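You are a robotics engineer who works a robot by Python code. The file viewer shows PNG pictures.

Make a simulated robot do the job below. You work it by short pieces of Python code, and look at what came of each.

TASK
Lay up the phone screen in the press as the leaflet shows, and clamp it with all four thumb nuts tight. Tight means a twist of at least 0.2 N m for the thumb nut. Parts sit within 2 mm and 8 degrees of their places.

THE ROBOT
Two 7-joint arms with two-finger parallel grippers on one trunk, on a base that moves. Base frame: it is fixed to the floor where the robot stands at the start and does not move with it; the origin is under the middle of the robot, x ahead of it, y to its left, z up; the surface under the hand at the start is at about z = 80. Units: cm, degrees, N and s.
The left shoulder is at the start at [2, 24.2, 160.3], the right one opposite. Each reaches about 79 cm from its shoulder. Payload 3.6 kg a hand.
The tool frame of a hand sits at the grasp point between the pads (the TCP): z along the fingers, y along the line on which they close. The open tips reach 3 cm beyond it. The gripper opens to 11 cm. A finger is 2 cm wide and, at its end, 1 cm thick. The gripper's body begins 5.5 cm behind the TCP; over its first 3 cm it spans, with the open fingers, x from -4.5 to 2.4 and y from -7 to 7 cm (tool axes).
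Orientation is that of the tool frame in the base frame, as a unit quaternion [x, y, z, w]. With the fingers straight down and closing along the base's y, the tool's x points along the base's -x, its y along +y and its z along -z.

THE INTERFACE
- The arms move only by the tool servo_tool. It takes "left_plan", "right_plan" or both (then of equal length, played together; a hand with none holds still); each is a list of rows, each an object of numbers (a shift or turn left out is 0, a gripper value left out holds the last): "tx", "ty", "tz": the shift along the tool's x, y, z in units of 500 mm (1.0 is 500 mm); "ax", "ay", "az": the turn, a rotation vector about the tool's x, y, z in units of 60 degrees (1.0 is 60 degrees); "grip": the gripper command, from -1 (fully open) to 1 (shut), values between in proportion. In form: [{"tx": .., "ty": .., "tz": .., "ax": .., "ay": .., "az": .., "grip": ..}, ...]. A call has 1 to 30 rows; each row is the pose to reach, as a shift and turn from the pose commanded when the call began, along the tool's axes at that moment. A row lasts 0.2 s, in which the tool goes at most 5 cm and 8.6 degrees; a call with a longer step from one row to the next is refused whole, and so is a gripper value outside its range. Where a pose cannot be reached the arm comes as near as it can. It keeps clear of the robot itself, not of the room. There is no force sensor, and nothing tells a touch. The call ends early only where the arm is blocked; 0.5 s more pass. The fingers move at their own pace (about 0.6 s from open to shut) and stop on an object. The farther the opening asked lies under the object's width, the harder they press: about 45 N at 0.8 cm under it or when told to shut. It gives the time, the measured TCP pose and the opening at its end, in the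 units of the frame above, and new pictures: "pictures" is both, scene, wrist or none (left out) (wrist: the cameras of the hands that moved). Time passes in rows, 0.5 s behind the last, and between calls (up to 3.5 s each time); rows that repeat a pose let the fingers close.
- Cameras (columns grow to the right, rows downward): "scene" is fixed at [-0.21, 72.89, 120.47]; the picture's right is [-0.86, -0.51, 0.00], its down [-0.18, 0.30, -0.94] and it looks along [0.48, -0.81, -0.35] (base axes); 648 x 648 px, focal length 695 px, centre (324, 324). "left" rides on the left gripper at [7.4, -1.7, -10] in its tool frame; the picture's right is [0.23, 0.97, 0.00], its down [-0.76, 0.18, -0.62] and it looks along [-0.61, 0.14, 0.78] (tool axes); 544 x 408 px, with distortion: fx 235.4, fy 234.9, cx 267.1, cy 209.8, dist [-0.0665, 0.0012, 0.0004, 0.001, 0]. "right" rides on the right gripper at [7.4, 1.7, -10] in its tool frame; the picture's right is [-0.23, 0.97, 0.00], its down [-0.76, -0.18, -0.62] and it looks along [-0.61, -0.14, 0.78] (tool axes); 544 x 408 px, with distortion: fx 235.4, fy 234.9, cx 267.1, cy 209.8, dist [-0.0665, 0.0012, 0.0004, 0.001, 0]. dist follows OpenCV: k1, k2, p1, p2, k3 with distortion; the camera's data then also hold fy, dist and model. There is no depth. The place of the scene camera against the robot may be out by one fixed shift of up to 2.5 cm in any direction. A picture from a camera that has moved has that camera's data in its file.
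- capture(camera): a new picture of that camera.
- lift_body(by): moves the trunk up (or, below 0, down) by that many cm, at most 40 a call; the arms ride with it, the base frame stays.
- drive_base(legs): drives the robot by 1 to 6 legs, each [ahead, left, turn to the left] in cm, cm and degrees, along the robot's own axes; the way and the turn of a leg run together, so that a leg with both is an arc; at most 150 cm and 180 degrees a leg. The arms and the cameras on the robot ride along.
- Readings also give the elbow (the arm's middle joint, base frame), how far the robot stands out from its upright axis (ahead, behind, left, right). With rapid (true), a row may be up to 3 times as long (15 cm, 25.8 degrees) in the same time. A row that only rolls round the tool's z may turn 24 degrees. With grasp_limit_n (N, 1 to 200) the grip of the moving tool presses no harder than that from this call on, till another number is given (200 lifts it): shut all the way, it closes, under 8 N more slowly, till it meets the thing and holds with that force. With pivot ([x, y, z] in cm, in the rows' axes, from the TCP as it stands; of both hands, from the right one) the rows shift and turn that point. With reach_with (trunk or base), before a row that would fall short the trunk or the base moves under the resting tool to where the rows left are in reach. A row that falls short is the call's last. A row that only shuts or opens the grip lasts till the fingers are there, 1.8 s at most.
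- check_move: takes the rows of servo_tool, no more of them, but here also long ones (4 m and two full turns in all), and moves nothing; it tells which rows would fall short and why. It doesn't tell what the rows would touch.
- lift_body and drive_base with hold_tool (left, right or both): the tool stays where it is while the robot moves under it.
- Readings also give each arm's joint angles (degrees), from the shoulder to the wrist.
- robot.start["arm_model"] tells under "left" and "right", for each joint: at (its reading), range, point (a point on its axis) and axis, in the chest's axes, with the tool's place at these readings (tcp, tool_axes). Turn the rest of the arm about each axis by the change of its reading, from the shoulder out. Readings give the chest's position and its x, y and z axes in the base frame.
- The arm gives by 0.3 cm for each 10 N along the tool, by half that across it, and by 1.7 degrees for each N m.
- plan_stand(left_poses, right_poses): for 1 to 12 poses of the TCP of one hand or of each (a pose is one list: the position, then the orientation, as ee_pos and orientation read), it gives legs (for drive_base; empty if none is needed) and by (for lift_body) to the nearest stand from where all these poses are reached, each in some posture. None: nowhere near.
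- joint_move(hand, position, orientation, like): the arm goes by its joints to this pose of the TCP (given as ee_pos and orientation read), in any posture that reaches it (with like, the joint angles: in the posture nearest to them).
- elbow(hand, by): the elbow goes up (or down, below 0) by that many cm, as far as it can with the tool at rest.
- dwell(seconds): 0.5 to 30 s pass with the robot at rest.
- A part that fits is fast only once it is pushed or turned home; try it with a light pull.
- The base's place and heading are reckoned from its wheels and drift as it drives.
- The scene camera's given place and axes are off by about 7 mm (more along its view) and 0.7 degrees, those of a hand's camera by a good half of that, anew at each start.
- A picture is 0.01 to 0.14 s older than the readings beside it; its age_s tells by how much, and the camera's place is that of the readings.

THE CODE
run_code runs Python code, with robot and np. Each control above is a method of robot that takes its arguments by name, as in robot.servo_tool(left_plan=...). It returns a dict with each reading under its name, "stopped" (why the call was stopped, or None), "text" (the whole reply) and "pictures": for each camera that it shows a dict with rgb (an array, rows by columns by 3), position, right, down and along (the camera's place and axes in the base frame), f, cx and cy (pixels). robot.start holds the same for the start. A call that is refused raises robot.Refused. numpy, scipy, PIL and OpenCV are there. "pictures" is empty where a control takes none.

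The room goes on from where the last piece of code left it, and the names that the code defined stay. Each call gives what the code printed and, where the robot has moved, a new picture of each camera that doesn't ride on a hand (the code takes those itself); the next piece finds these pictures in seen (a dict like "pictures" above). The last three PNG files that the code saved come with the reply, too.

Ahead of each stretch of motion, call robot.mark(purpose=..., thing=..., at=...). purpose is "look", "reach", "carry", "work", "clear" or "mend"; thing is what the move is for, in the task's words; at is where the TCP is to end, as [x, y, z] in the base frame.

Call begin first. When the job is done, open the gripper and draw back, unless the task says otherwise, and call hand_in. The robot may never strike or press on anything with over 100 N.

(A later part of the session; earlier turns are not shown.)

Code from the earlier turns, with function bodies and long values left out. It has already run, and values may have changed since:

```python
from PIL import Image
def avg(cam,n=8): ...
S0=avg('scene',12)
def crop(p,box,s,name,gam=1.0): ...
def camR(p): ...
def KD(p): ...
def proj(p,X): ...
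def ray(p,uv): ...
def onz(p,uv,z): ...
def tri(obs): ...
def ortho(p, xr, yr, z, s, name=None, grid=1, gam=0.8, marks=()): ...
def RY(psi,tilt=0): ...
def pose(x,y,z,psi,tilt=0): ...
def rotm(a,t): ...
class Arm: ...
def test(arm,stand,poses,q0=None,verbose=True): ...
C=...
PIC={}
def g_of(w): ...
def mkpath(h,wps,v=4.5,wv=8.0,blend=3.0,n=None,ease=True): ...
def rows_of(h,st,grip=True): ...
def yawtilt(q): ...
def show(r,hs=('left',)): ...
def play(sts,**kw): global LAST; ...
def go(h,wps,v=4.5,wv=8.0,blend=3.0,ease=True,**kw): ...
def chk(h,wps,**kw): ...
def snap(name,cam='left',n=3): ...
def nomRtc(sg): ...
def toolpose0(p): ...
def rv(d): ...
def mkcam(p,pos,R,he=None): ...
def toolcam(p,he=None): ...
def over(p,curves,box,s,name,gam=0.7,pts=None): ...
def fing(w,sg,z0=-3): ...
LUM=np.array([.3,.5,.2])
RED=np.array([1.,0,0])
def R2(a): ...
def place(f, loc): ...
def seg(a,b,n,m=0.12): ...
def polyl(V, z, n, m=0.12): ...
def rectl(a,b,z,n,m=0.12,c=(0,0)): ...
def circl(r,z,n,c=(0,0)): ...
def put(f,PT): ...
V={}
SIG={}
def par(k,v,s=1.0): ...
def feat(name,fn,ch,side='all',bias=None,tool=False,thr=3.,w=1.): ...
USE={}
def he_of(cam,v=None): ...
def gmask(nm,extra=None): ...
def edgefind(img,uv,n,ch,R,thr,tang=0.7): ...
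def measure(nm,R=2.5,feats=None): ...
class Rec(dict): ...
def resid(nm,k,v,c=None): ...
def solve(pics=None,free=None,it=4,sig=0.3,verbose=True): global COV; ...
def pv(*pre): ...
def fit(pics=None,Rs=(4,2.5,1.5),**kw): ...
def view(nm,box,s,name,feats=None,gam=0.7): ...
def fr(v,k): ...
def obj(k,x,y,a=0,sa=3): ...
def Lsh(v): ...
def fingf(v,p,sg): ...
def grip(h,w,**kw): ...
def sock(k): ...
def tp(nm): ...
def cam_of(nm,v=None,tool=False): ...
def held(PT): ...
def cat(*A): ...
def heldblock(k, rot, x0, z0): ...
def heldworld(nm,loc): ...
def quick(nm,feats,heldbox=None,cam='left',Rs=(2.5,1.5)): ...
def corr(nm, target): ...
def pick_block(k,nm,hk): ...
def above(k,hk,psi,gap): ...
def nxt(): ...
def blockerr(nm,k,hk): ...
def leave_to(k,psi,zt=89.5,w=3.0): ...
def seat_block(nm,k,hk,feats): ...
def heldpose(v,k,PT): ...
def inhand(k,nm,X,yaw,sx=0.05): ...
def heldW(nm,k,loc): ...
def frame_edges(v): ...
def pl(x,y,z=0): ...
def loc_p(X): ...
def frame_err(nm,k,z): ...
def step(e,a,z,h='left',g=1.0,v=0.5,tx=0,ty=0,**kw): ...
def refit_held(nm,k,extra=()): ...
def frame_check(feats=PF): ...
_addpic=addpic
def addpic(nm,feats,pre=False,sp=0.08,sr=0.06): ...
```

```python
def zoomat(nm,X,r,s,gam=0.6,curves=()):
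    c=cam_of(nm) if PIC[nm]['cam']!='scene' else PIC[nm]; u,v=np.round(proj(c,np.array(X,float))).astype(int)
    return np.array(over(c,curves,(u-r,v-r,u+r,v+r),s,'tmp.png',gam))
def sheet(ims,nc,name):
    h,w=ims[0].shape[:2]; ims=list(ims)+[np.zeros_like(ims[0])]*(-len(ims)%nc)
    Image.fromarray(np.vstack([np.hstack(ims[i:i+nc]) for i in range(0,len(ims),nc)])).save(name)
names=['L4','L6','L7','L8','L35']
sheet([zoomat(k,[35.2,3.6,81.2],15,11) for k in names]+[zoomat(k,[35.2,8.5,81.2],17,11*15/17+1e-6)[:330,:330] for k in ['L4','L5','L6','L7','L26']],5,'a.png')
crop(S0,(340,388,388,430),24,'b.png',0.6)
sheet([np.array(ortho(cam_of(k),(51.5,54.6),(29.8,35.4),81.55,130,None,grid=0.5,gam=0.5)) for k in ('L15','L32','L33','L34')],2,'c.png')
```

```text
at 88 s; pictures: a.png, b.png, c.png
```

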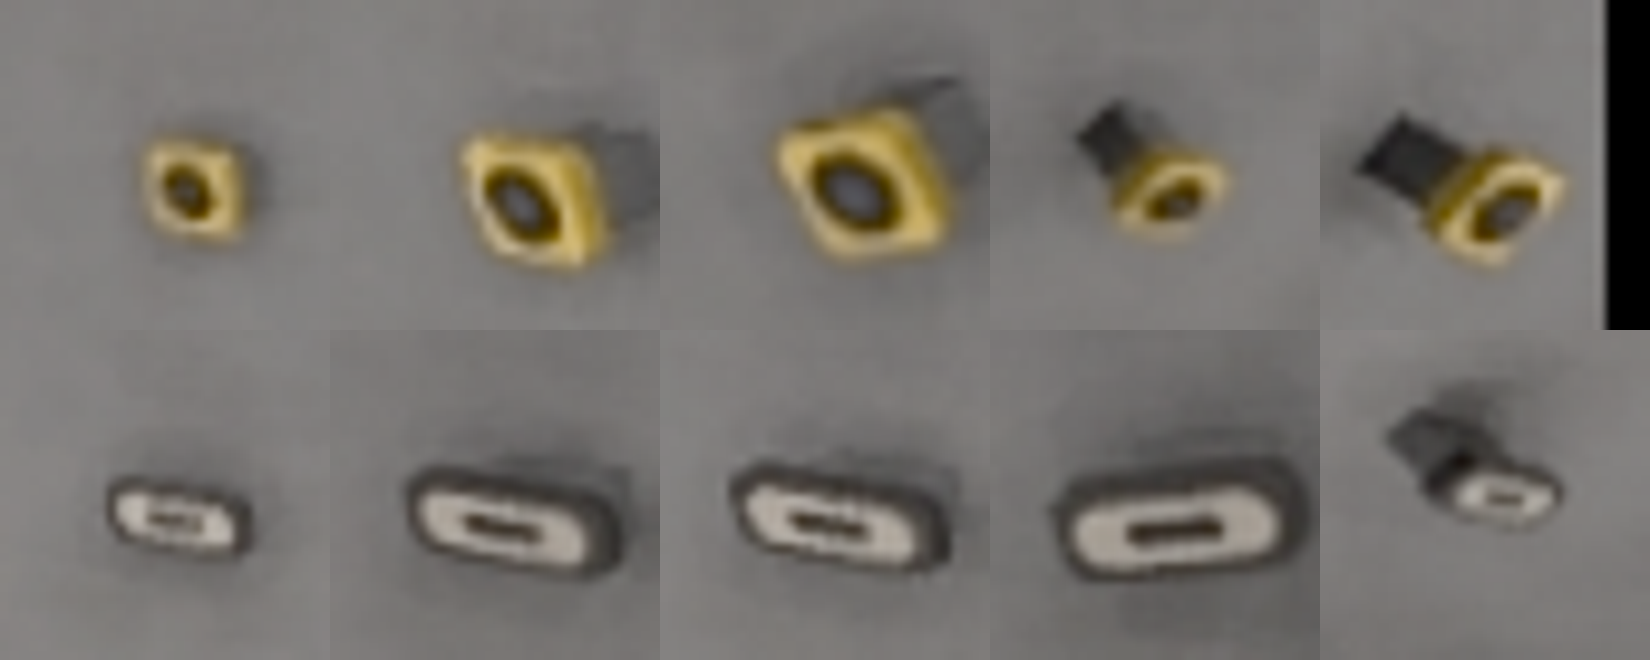

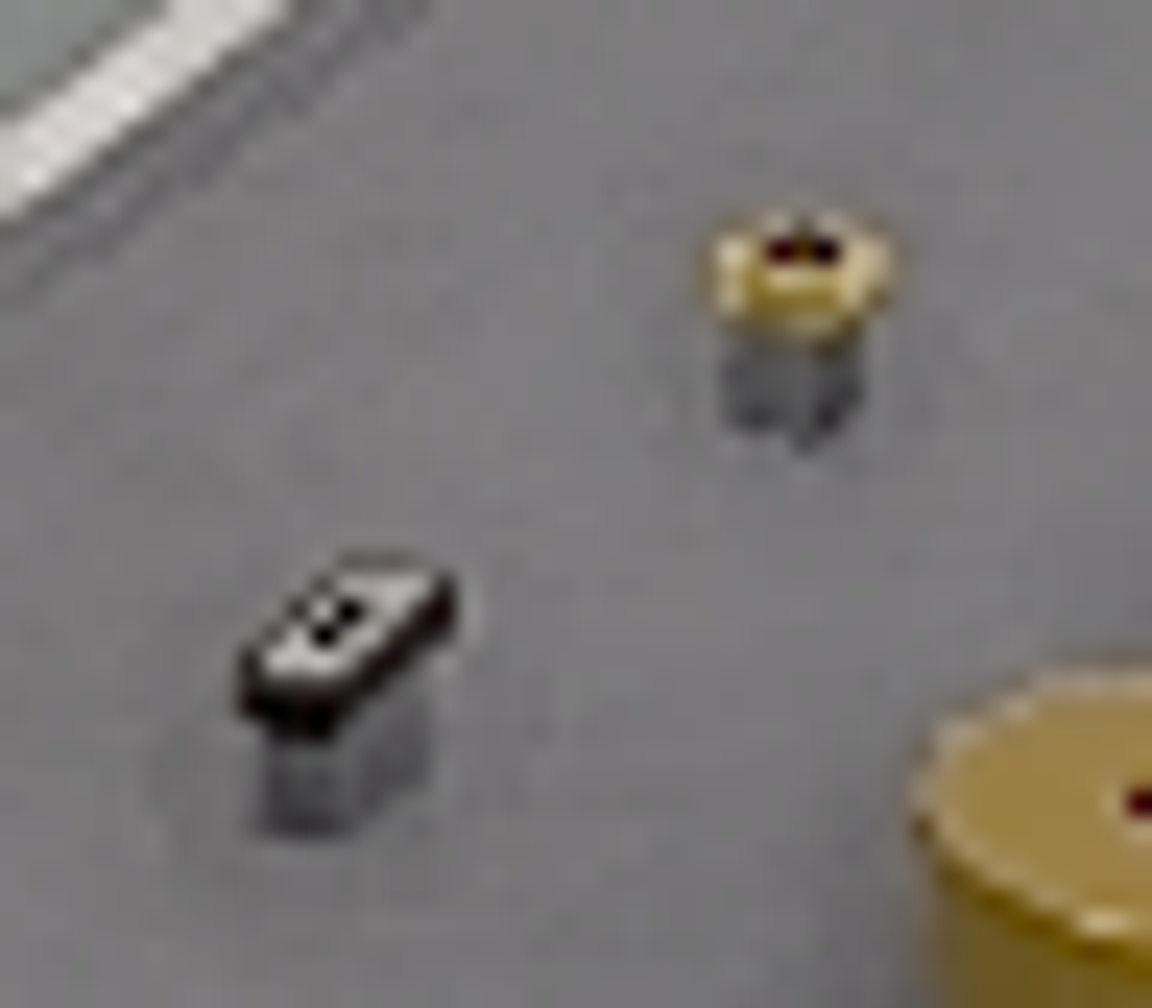

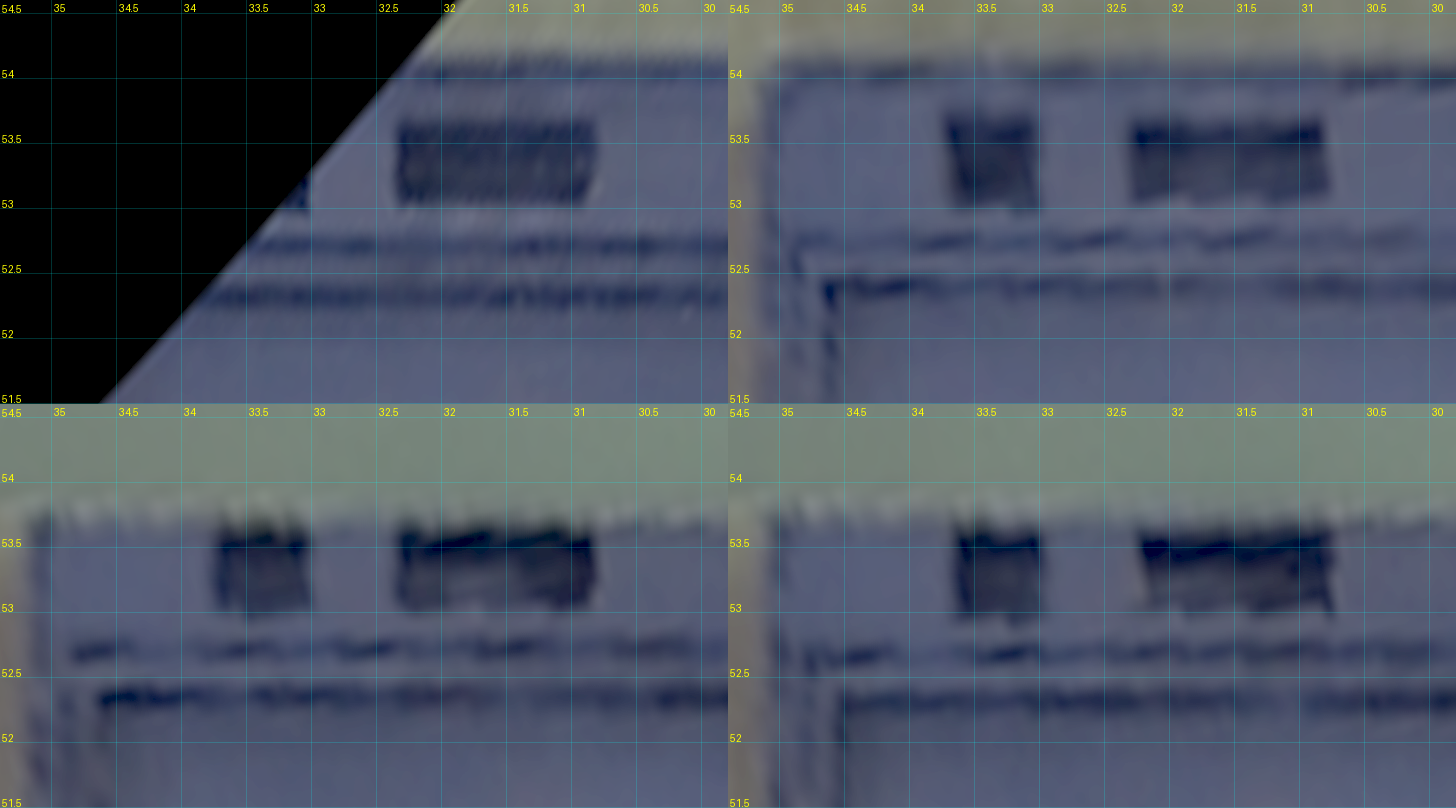

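```python
def rrect(a,b,r,z,n):
    # rounded rectangle, counter-clockwise; n = points on (x sides, y sides, corners)
    Ps=[];Ts=[]
    for i,(sx_,sy_) in enumerate([(1,1),(-1,1),(-1,-1),(1,-1)]):
        th=np.radians(90*i+(np.arange(n[2])+.5)*90/max(n[2],1))
        if n[2]: Ps.append(np.c_[sx_*(a/2-r)+r*np.cos(th),sy_*(b/2-r)+r*np.sin(th),0*th+z]); Ts.append(np.c_[-np.sin(th),np.cos(th),0*th])
    for p0,p1,k in [((a/2,-b/2+r),(a/2,b/2-r),n[0]),((a/2-r,b/2),(-a/2+r,b/2),n[1]),((-a/2,b/2-r),(-a/2,-b/2+r),n[0]),((-a/2+r,-b/2),(a/2-r,-b/2),n[1])]:
        if k: p,t=seg([*p0,z],[*p1,z],k,.1); Ps.append(p); Ts.append(t)
    return np.vstack(Ps),np.vstack(Ts)
X1=tri([(cam_of('L7'),proj(cam_of('L7'),np.array([35.2,3.6,81.2]))),(cam_of('L35'),proj(cam_of('L35'),np.array([35.2,3.6,81.2])))])
def pix(nm,X,r,s,uv): u,v=np.round(proj(cam_of(nm),np.array(X,float))).astype(int); return (u-r+uv[0]/s-.5,v-r+uv[1]/s-.5)
oc=[(cam_of(k),pix(k,[35.2,3.6,81.2],15,11,q)) for k,q in zip(['L4','L6','L7','L8','L35'],[(187,192),(192,205),(195,195),(187,203),(186,213)])]
oe=[(cam_of(k),pix(k,[35.2,8.5,81.2],17,11*15/17,q)) for k,q in zip(['L4','L5','L6','L7','L26'],[(176,190),(172,197),(168,195),(184,200),(183,168)])]
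Xc,rc=tri(oc); Xe,re_=tri(oe); print(Xc,rc,Xe,re_)
obj('c',Xc[0],Xc[1],0,1); par('cz',Xc[2],.2); par('cs',.6,.05); par('ch',.25,.1); par('cr',.2,.05)
obj('e',Xe[0],Xe[1],0,1); par('ez',Xe[2],.2); par('el',1.4,.1); par('ew',.5,.05); par('eh',.25,.1); par('eml',1.15,.1); par('emw',.35,.05)
YEL=np.array([.7,.6,-.8])
feat('ct',lambda v,p: put(fr(v,'c'),rectl(v['cs'],v['cs'],v['cz'],4,.25)),YEL,'far','b_c')
feat('cb',lambda v,p: put(fr(v,'c'),rectl(v['cs'],v['cs'],v['cz']-v['ch'],4,.25)),YEL,'near','b_c')
feat('cl',lambda v,p: put(fr(v,'c'),circl(v['cr'],v['cz'],12)),-RED,'all','b_cl')
feat('em',lambda v,p: put(fr(v,'e'),rrect(v['emw'],v['eml'],.15,v['ez'],(6,1,1))),LUM,'all','b_em')
feat('et',lambda v,p: put(fr(v,'e'),rrect(v['ew'],v['el'],.2,v['ez'],(6,1,1))),-LUM,'far','b_e',thr=2)
feat('eb',lambda v,p: put(fr(v,'e'),rrect(v['ew'],v['el'],.2,v['ez']-v['eh'],(6,1,1))),-LUM,'near','b_e',thr=2)
CP=['L4','L5','L6','L7','L8','L9','L35','L36']; EP=['L4','L5','L6','L7','L26','L26g']
for k in CP: USE[k]+=['ct','cb','cl']
for k in EP: USE[k]+=['em','et','eb']
for R in (2,1.5,1.2):
    for k in CP: measure(k,R,['ct','cb','cl'])
    for k in EP: measure(k,R,['em','et','eb'])
    solve(sorted(set(CP+EP)),free=lambda u:u.startswith(('c','e','b_c','b_e')),verbose=False)
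pv('c','e','b_c','b_e')
# pockets, in the frame's own axes
par('qx',6.87,.1); par('qcy',1.78,.1); par('qz',-0.1,.05); par('qcs',.7,.05); par('qel',1.5,.05); par('qew',.6,.05)
def pock(v,F,z): return cat(put(fr(v,F),rectl(v['qcs'],v['qcs'],z+v['qz'],5,.2,(v['qx'],v['qcy']))),put(fr(v,F),rectl(v['qew'],v['qel'],z+v['qz'],[9,4,9,4],.2,(v['qx'],0))))
feat('Fq',lambda v,p: pock(v,'F',v['Fz']),-LUM,'all','b_q',thr=2)
QP=['L15','L15g','L32','L33']
for k in QP: USE[k].append('Fq')
for R in (2,1.5,1.2):
    for k in QP: measure(k,R,['Fq'])
    solve(QP,free=lambda u:u.startswith(('q','b_q')),verbose=False)
pv('q','b_q')
def zv(nm,X,r,s,feats=None,gam=0.6):
    u,v=np.round(proj(cam_of(nm),np.array(X,float))).astype(int); return np.array(view(nm,(u-r,v-r,u+r,v+r),s,'tmp.png',feats,gam))
sheet([zv(k,Xc,15,11) for k in ['L4','L6','L7','L8','L35']]+[zv(k,Xe,15,11) for k in ['L4','L5','L6','L7','L26']],5,'a.png')
```

```text
[35.32786936  3.8037549  81.36139899] [array([0.1, 0.2]), array([-0. ,  0.2]), array([-0.,  0.]), array([-0.1,  0.1]), array([ 0.3, -0.4])] [35.31741351  8.58780059 81.36656251] [array([-0.1,  0.1]), array([0.1, 0. ]), array([ 0.2, -0.1]), array([-0.1, -0.1]), array([0.1, 0. ])]
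cx=35.323(0.004)  cy=3.815(0.004)  ca=0.185(0.872)  cz=81.358(0.006)  cs=0.683(0.023)  ch=0.052(0.014)  cr=0.249(0.012)
ex=35.320(0.004)  ey=8.614(0.008)  ea=0.096(0.533)  ez=81.390(0.011)  el=1.406(0.021)  ew=0.568(0.019)  eh=0.222(0.019)  eml=1.124(0.022)  emw=0.363(0.020)
b_c=0.408(0.136)  b_cl=-0.135(0.133)
b_em=0.203(0.126)  b_e=0.487(0.130)
qx=6.870(0.041)  qcy=1.779(0.019)  qz=-0.132(0.035)  qcs=0.700(0.031)  qel=1.525(0.026)  qew=0.620(0.030)
b_q=0.104(0.126)
at 88 s; pictures: tmp.png, a.png
```

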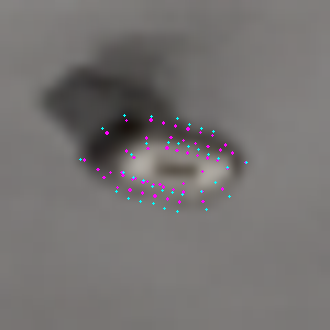

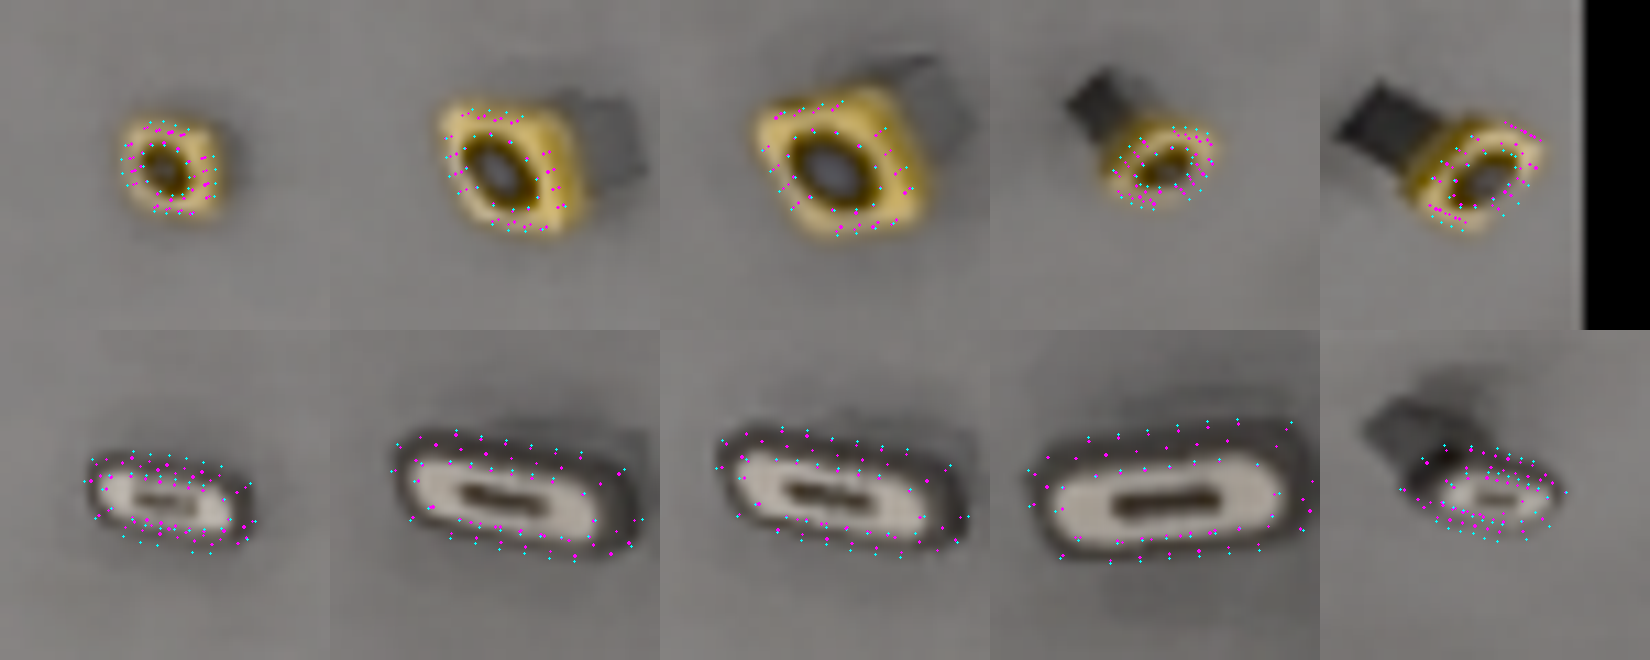

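```python
c=C['left']['p']; robot.mark(purpose='clear',thing='phone frame',at=[c[0],c[1],89.5])
go('left',[dict(dp=[0,0,0.22],w=8.3)],ease=False)
x,y=V['cx']-0.55,V['cy']
robot.mark(purpose='reach',thing='front camera',at=[x,y,84.2])
chk('left',[dict(p=[c[0],c[1],89.5],v=3),dict(p=[x,y,89.5],psi=-180,w=1.7),dict(p=[x,y,85.3],v=1.5)])
go('left',[dict(p=[c[0],c[1],89.7],v=3),dict(p=[x,y,89.0],psi=-170,w=1.7),dict(p=[x,y,85.3],psi=-180,v=1.5)],blend=1.8,wv=8.4)
MS=['gl','lc','n0t','n1t','n2t','n3t','ct','cb','cl','em','et','eb','pt','ptn','knl']
nm=nxt(); snap(nm); addpic(nm,MS+['f+','f-']); fit([nm],Rs=(5,3,1.5),free=lambda u:u.startswith(nm+'_')); solve(verbose=False); pv('c','e','left'); print(nm,tp(nm))
view(nm,(0,0,544,300),2.6,'b.png',gam=0.6); view(nm,(220,120,330,210),11,'a.png',gam=0.6)
```

```text
left t 88.8 cmd [ 41.46 -15.74  84.56] 3.2 err [-0.01 -0.06  0.03] yaw 3.32 lean [0.23 0.01] w 8.34 q [67.1, 7.8, -80.1, 93.2, 98.7, -118.3, 124.3] elb [34.56, 12.13, 101.81] chest [5.38, -13.32, 118.33] 
every row is in reach
left t 94.3 cmd [34.77  3.82 85.3 ] -180.0 err [-0.21 -0.16  0.03] yaw -179.89 lean [-0.23  0.34] w 1.74 q [40.9, 39.9, -54.6, 128.7, 104.4, -137.9, -58.5] elb [22.5, 29.1, 97.53] chest [5.37, -13.3, 118.37] 
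{'L39': (307, 0.31)}
cx=35.323(0.015)  cy=3.813(0.016)  ca=0.253(0.844)  cz=81.353(0.021)  cs=0.686(0.021)  ch=0.056(0.013)  cr=0.250(0.011)
ex=35.320(0.015)  ey=8.613(0.017)  ea=0.119(0.490)  ez=81.386(0.022)  el=1.408(0.019)  ew=0.571(0.018)  eh=0.219(0.017)  eml=1.127(0.020)  emw=0.365(0.019)
left0=-0.063(0.018)  left1=0.244(0.009)  left2=0.156(0.024)  left3=0.054(0.028)  left4=-0.284(0.073)  left5=0.007(0.030)  leftF=0.397(0.309)  leftU=-0.951(0.194)  leftV=-0.352(0.394)  leftK=-0.000(0.000)  leftA=0.033(0.142)
L39 (array([34.6978894 ,  3.83355376, 85.43316747]), np.float64(-179.94817686224278), array([-0.35608179,  0.26634684]))
at 94 s; pictures: scene, b.png, a.png
```

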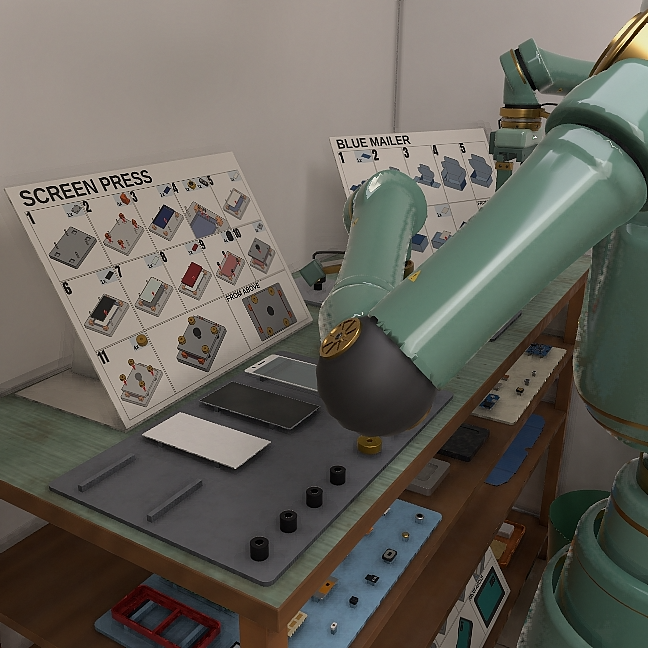

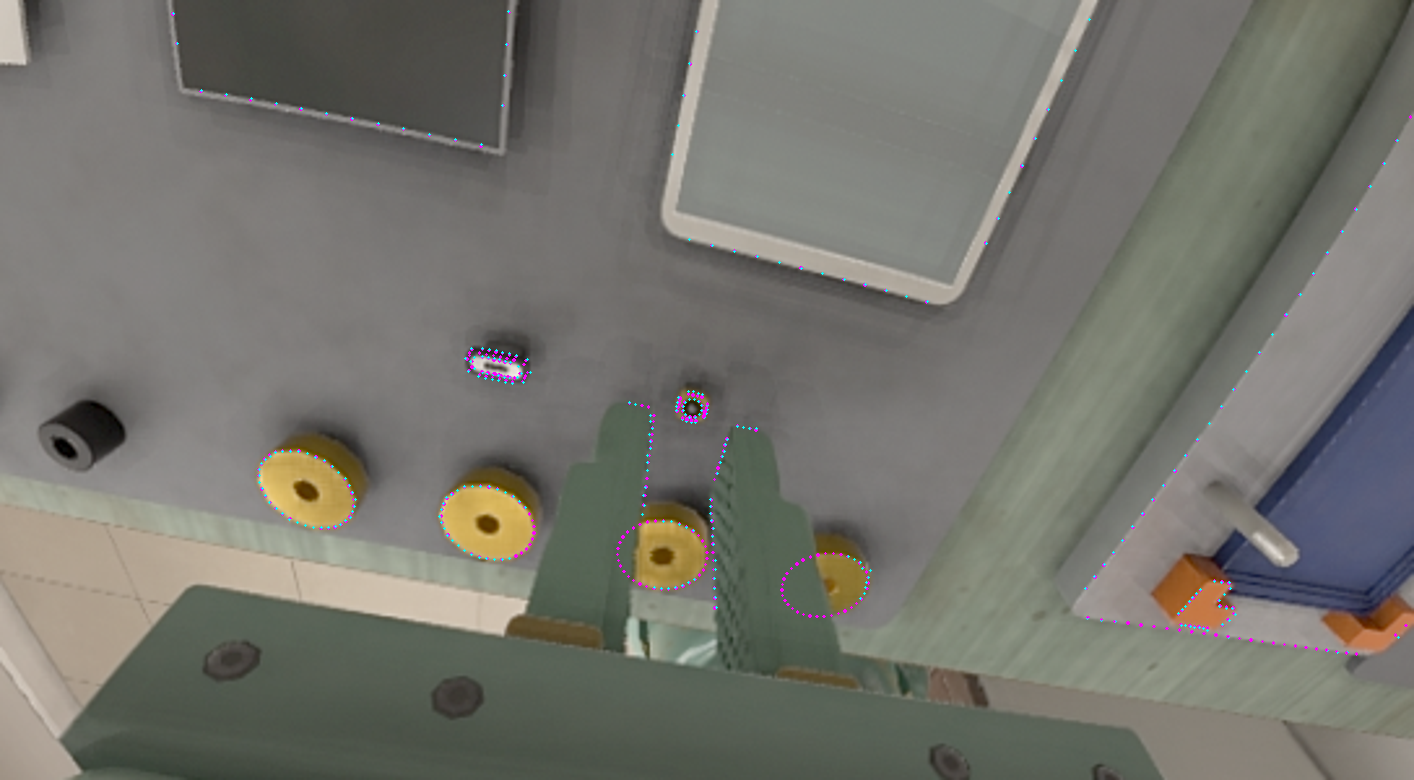

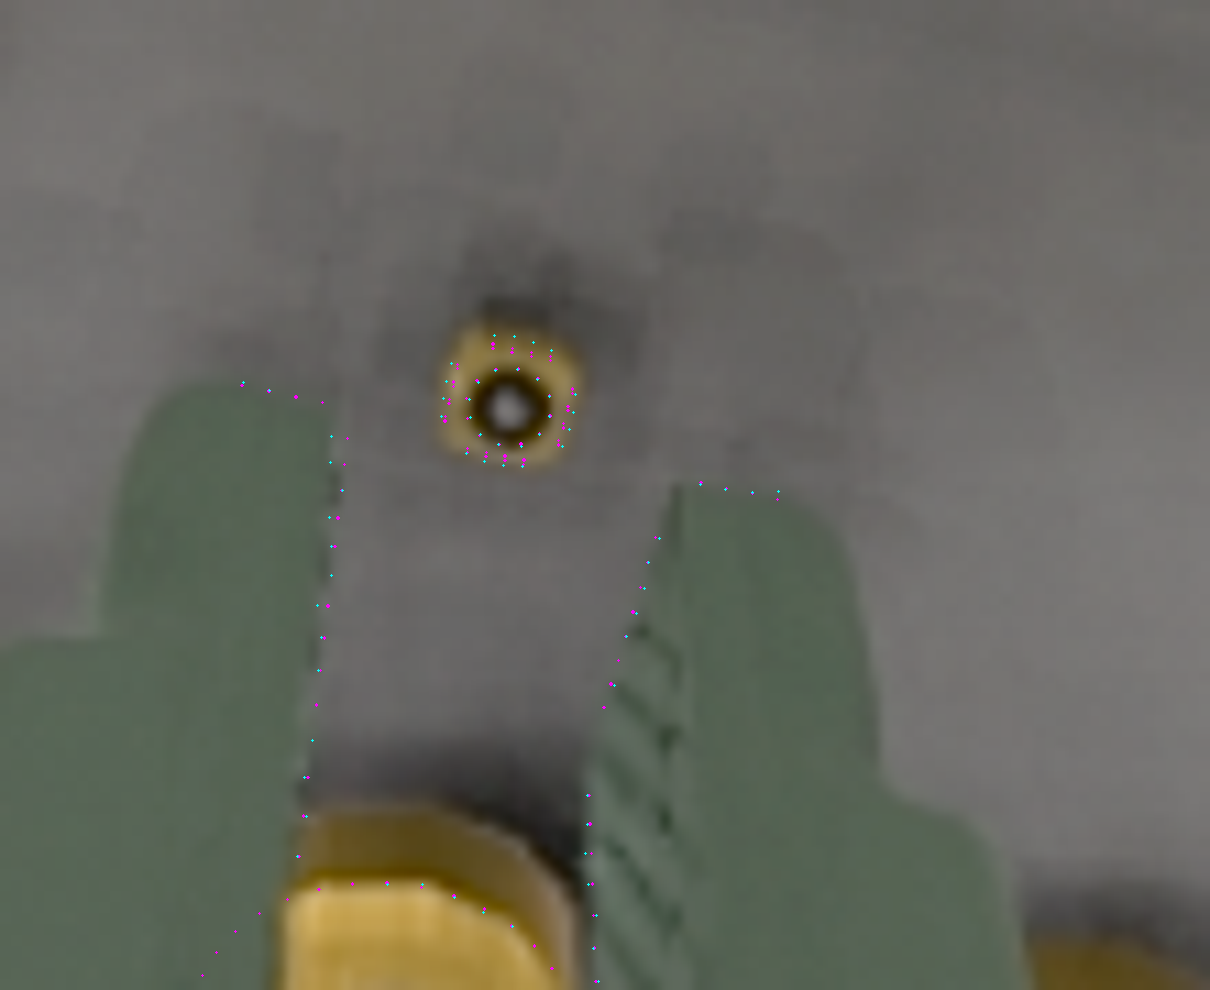

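```python
MS2=['gl','lc','n0t','n1t','cl','em','et','eb','pt','ptn','knl']
tg=np.array([V['cx']-0.55,V['cy'],V['cz']+3-0.15])
d=corr(nm,tg); go('left',[dict(dp=d*[.7,.7,1]+[0,0,0.05],w=1.15)],v=0.4)
nm=nxt(); t=quick(nm,MS2,Rs=(4,2,1.5)); print('to go',(tg-t[0]).round(3))
view(nm,(220,120,330,210),11,'a.png',gam=0.6,feats=['cl','f+','f-'])
```

```text
left t 95.3 cmd [34.83  3.8  84.12] -180.0 err [ 0.05  0.13 -0.06] yaw -180.0 lean [-0.34 -0.  ] w 1.18 q [38.3, 39.1, -53.4, 127.0, 100.7, -136.3, -62.1] elb [21.88, 28.86, 96.58] chest [5.39, -13.3, 118.37] 
{'L40': (232, 0.23)}
L40 pos [34.976  3.788 84.178] yaw -179.98 lean [-0.35 -0.03] true-cmd [ 0.15 -0.01  0.06]
to go [-0.203  0.025  0.025]
at 95 s; pictures: scene, a.png
```

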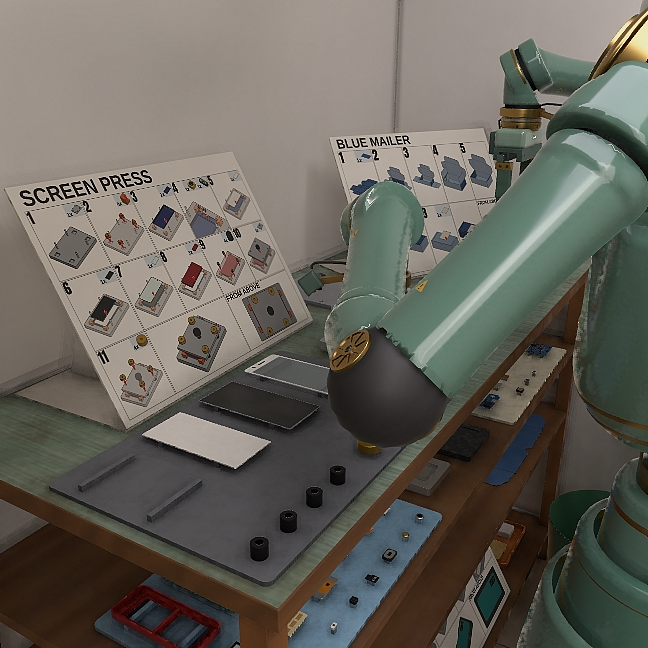

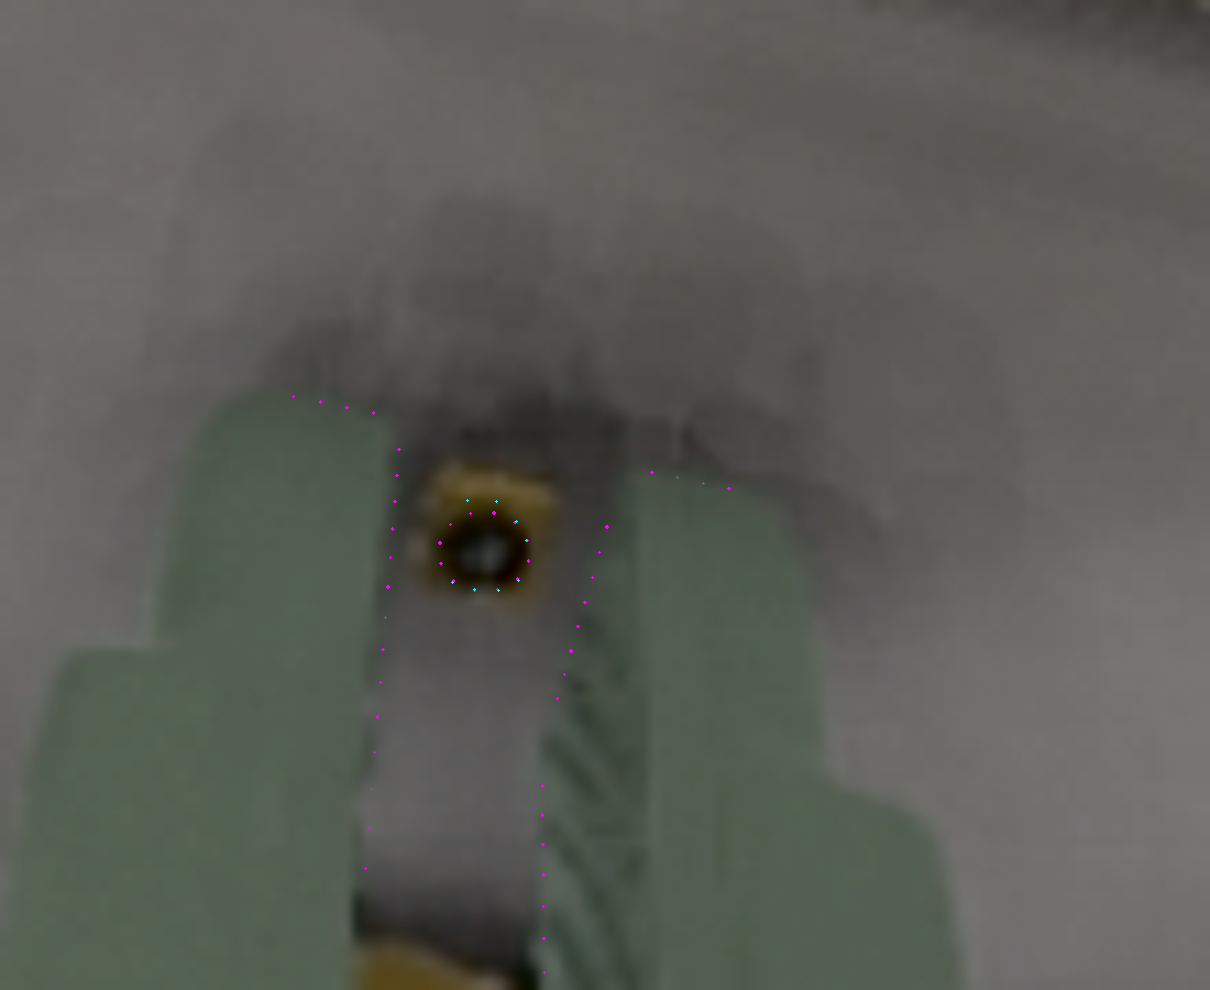

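```python
go('left',[dict(dp=[-0.2,0.01,0.03])],v=0.1)
nm=nxt(); t=quick(nm,MS2,Rs=(4,2,1.5)); e=tg-t[0]; print('to go',e.round(3))
if abs(e[2])<0.045 and abs(e[1])<0.12 and abs(e[0])<0.13:
    grip('left',0,grasp_limit_n=6)
    nm=nxt(); t=quick(nm,[f for f in MS2 if f!='cl'],Rs=(4,2,1.5)); print('to go',(tg-t[0]).round(3))
view(nm,(220,120,330,210),11,'a.png',gam=0.5,feats=['cl','f+','f-'])
```

```text
left t 96.2 cmd [34.63  3.81 84.15] -180.0 err [-0.05  0.18 -0.12] yaw -180.0 lean [-0.23 -0.  ] w 1.18 q [38.0, 39.3, -53.4, 127.4, 100.4, -136.1, -62.1] elb [21.55, 28.74, 96.63] chest [5.37, -13.3, 118.37] 
{'L41': (233, 0.21)}
L41 pos [34.736  3.836 84.112] yaw -179.97 lean [-0.32 -0.04] true-cmd [ 0.11  0.02 -0.04]
to go [ 0.038 -0.022  0.091]
at 96 s; pictures: scene, a.png
```

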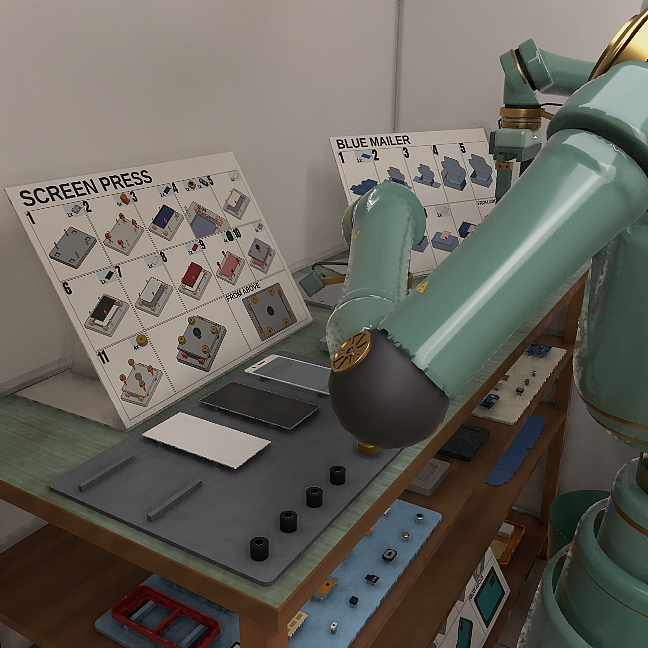

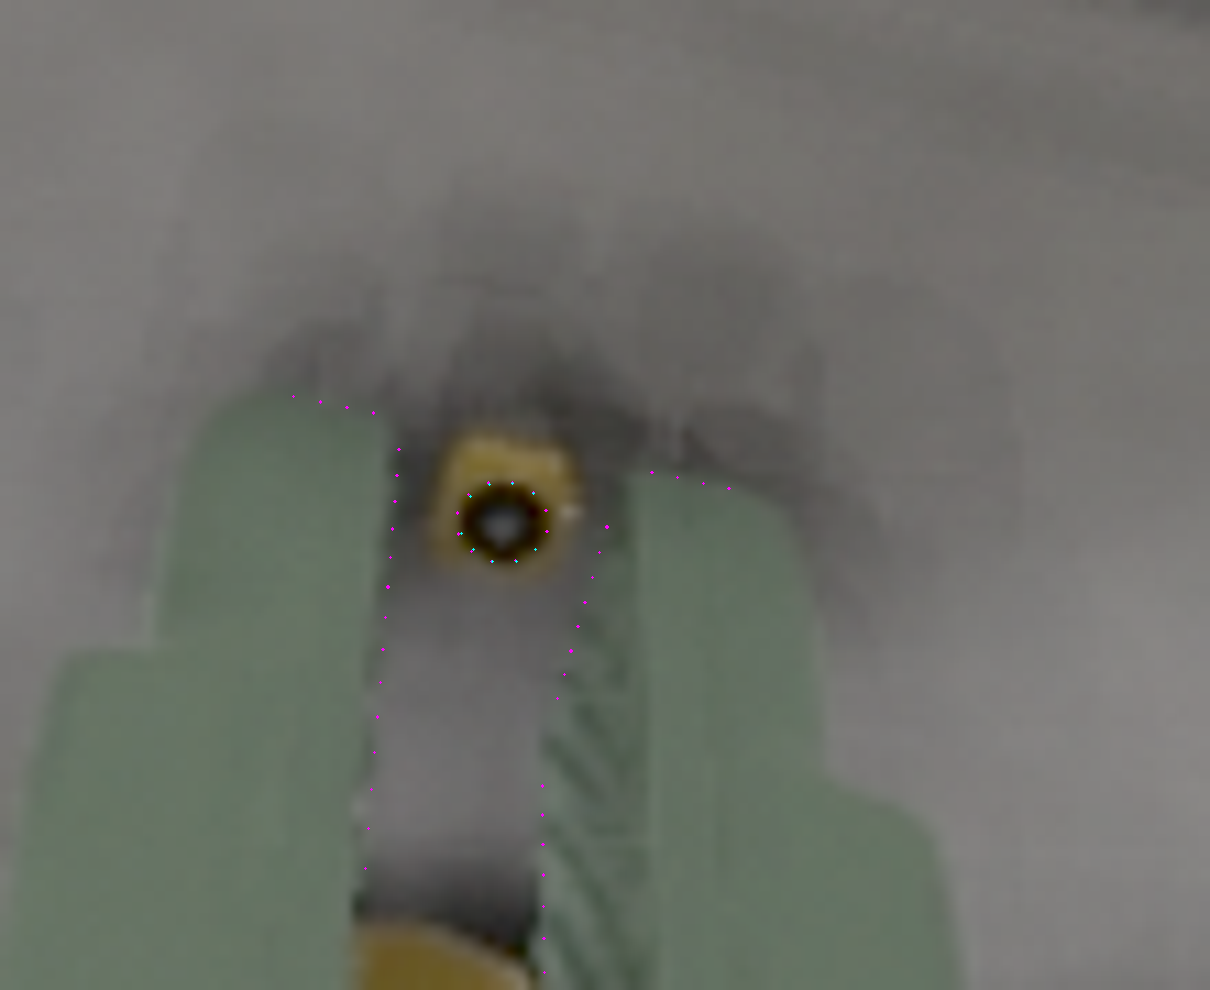

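```python
go('left',[dict(dp=[0,0,0.09])],v=0.05)
nm=nxt(); t=quick(nm,MS2,Rs=(4,2,1.5)); e=tg-t[0]; print('to go',e.round(3))
if -0.03<e[2]<0.05 and abs(e[1])<0.12 and abs(e[0])<0.15:
    grip('left',0,grasp_limit_n=6)
    nm=nxt(); t=quick(nm,[f for f in MS2 if f!='cl'],Rs=(4,2,1.5)); print('to go',(tg-t[0]).round(3))
view(nm,(220,120,330,210),11,'a.png',gam=0.5,feats=['cl','f+','f-'])
```

```text
left t 97.0 cmd [34.63  3.81 84.24] -180.0 err [-0.25  0.12  0.05] yaw -180.0 lean [-0.23 -0.  ] w 1.18 q [38.2, 39.4, -53.6, 127.8, 100.7, -136.3, -61.5] elb [21.47, 28.83, 96.8] chest [5.37, -13.3, 118.37] 
{'L42': (232, 0.2)}
L42 pos [34.607  3.825 84.238] yaw -179.98 lean [-0.27 -0.02] true-cmd [-0.02  0.01 -0.  ]
to go [ 0.166 -0.012 -0.035]
at 97 s; pictures: scene, a.png
```

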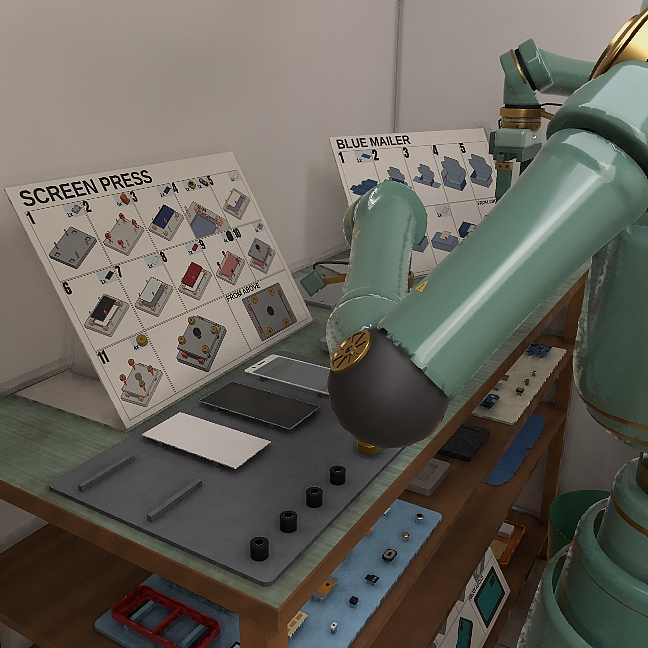

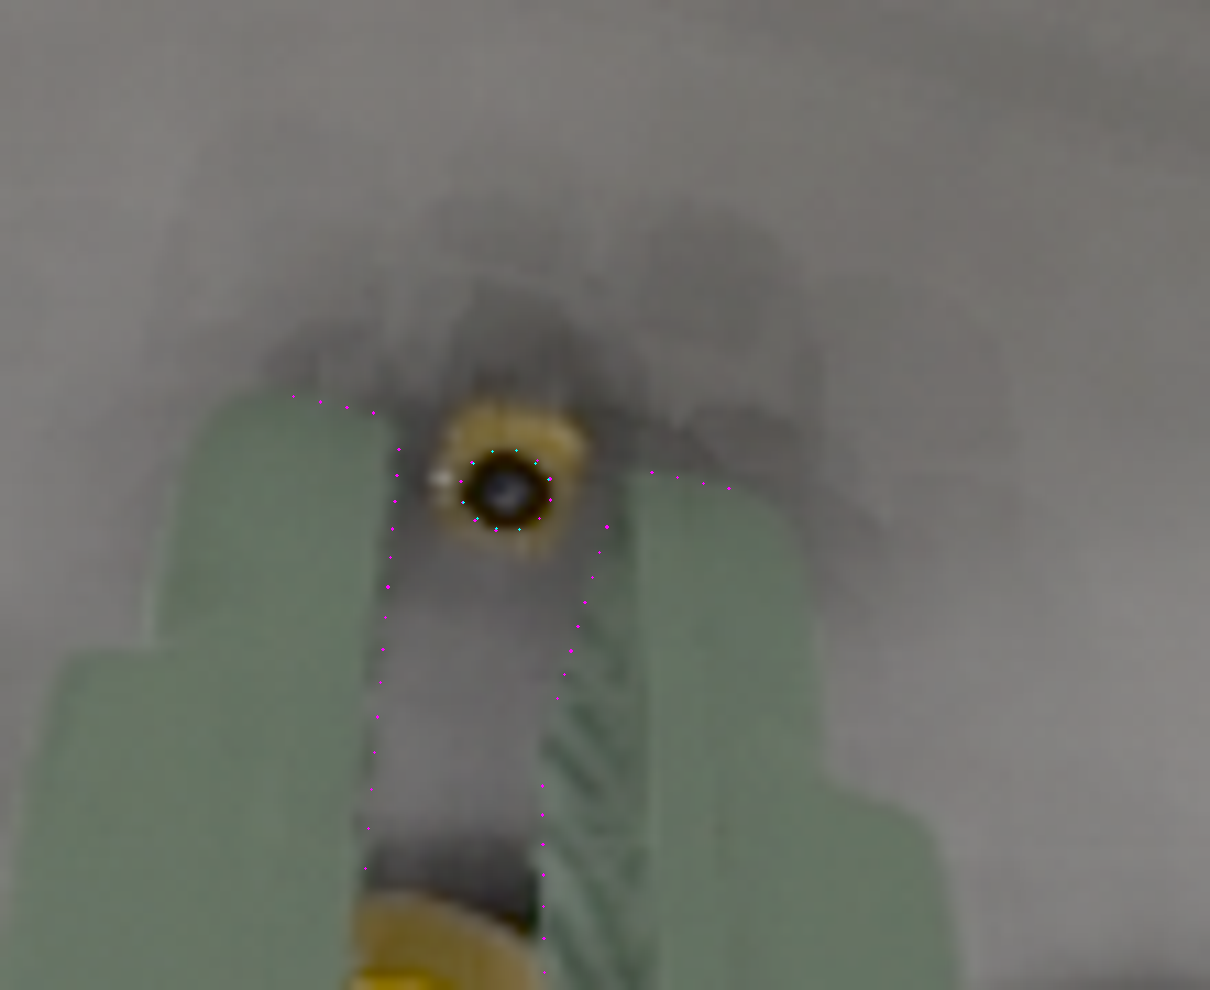

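```python
go('left',[dict(dp=[0.08,0,-0.03])],v=0.05)
nm=nxt(); t=quick(nm,MS2,Rs=(4,2,1.5)); e=tg-t[0]; print('to go',e.round(3))
if -0.04<e[2]<0.06 and abs(e[1])<0.12 and abs(e[0])<0.15:
    grip('left',0,grasp_limit_n=6)
    nm=nxt(); t=quick(nm,[f for f in MS2 if f!='cl'],Rs=(4,2,1.5)); print('to go',(tg-t[0]).round(3))
view(nm,(220,120,330,210),11,'a.png',gam=0.5,feats=['cl','f+','f-'])
```

```text
left t 97.8 cmd [34.71  3.81 84.21] -180.0 err [-0.22 -0.    0.03] yaw -180.0 lean [-0.23 -0.  ] w 1.18 q [38.4, 39.3, -53.7, 127.6, 100.8, -136.3, -61.5] elb [21.73, 28.54, 96.63] chest [5.38, -13.3, 118.37] 
{'L43': (234, 0.2)}
L43 pos [34.723  3.746 84.255] yaw -179.99 lean [-0.37 -0.  ] true-cmd [ 0.02 -0.06  0.05]
to go [ 0.05   0.067 -0.052]
at 98 s; pictures: scene, a.png
```

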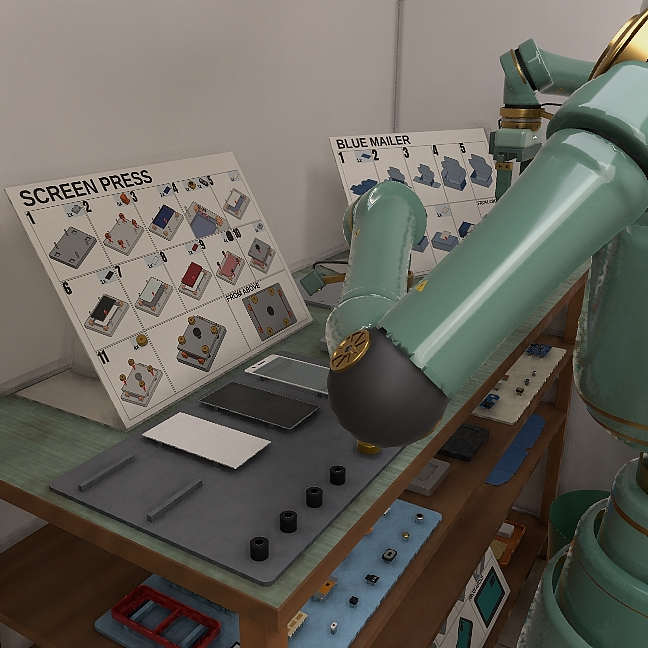

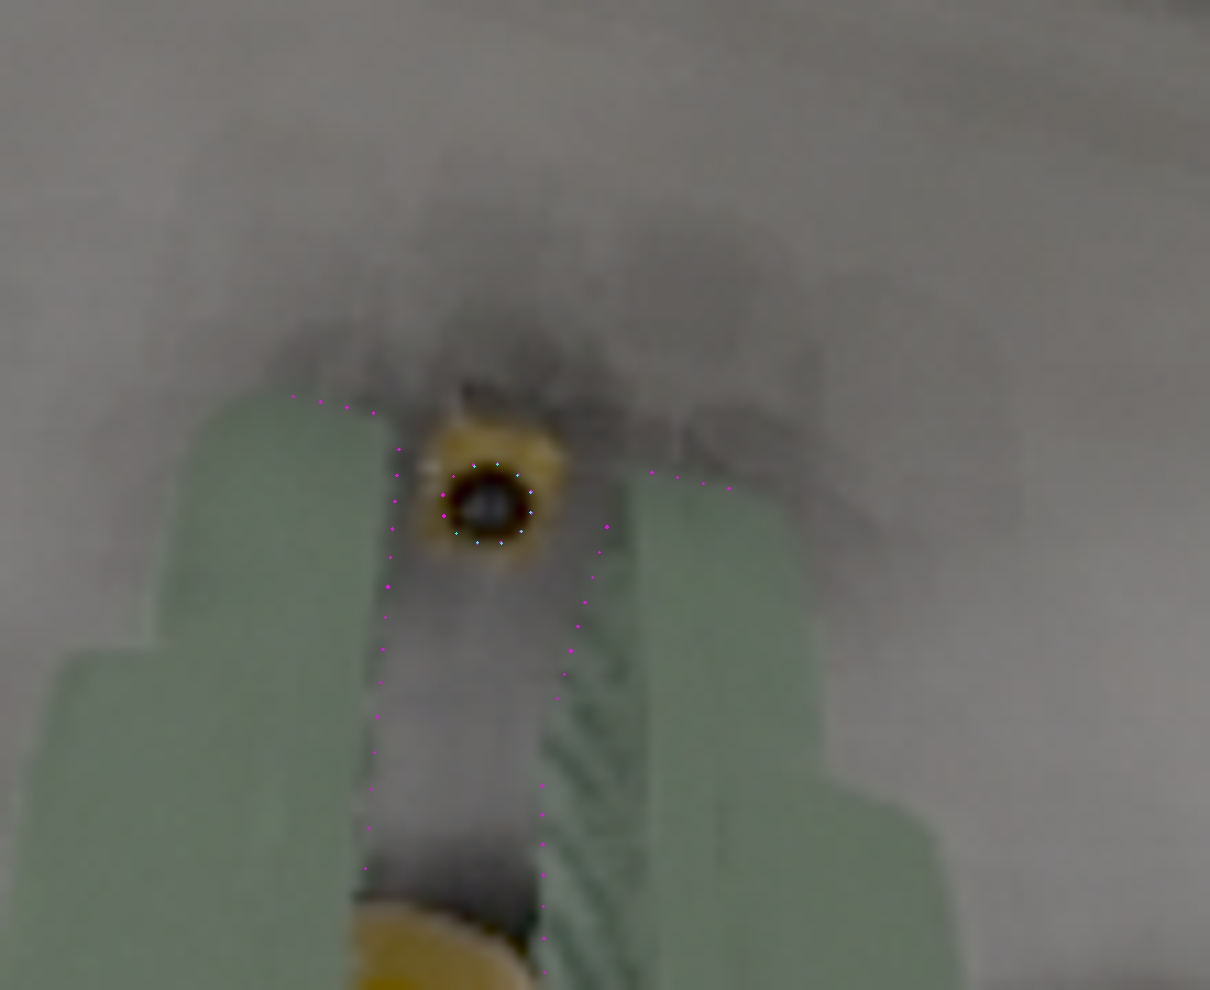

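```python
go('left',[dict(dp=[0,0.02,-0.06])],v=0.06)
nm=nxt(); t=quick(nm,MS2,Rs=(4,2,1.5)); e=tg-t[0]; print('to go',e.round(3))
if -0.035<e[2]<0.09 and abs(e[1])<0.14 and abs(e[0])<0.17:
    grip('left',0,grasp_limit_n=6)
    nm=nxt(); t=quick(nm,[f for f in MS2 if f!='cl'],Rs=(4,2,1.5)); print('to go',(tg-t[0]).round(3))
view(nm,(220,120,330,210),11,'a.png',gam=0.5,feats=['cl','f+','f-'])
```

```text
left t 98.5 cmd [34.71  3.83 84.15] -180.0 err [-0.15 -0.08  0.01] yaw -180.0 lean [-0.23 -0.  ] w 1.18 q [38.2, 39.3, -53.6, 127.5, 100.6, -136.1, -61.9] elb [21.81, 29.0, 96.47] chest [5.38, -13.3, 118.37] 
{'L44': (235, 0.19)}
L44 pos [34.731  3.811 84.185] yaw -179.99 lean [-0.33 -0.03] true-cmd [ 0.03 -0.02  0.03]
to go [0.042 0.003 0.018]
left t 99.7 cmd [34.71  3.83 84.15] -180.0 err [-0.16  0.08 -0.04] yaw -180.0 lean [-0.34 -0.11] w 0.62 q [38.0, 39.4, -53.4, 127.4, 100.4, -135.9, -62.2] elb [21.65, 28.76, 96.47] chest [5.37, -13.31, 118.37] 
{'L45': (224, 0.21)}
L45 pos [34.761  3.866 84.139] yaw -180.0 lean [-0.37 -0.08] true-cmd [ 0.06  0.04 -0.01]
to go [ 0.012 -0.053  0.065]
at 100 s; pictures: scene, a.png
```

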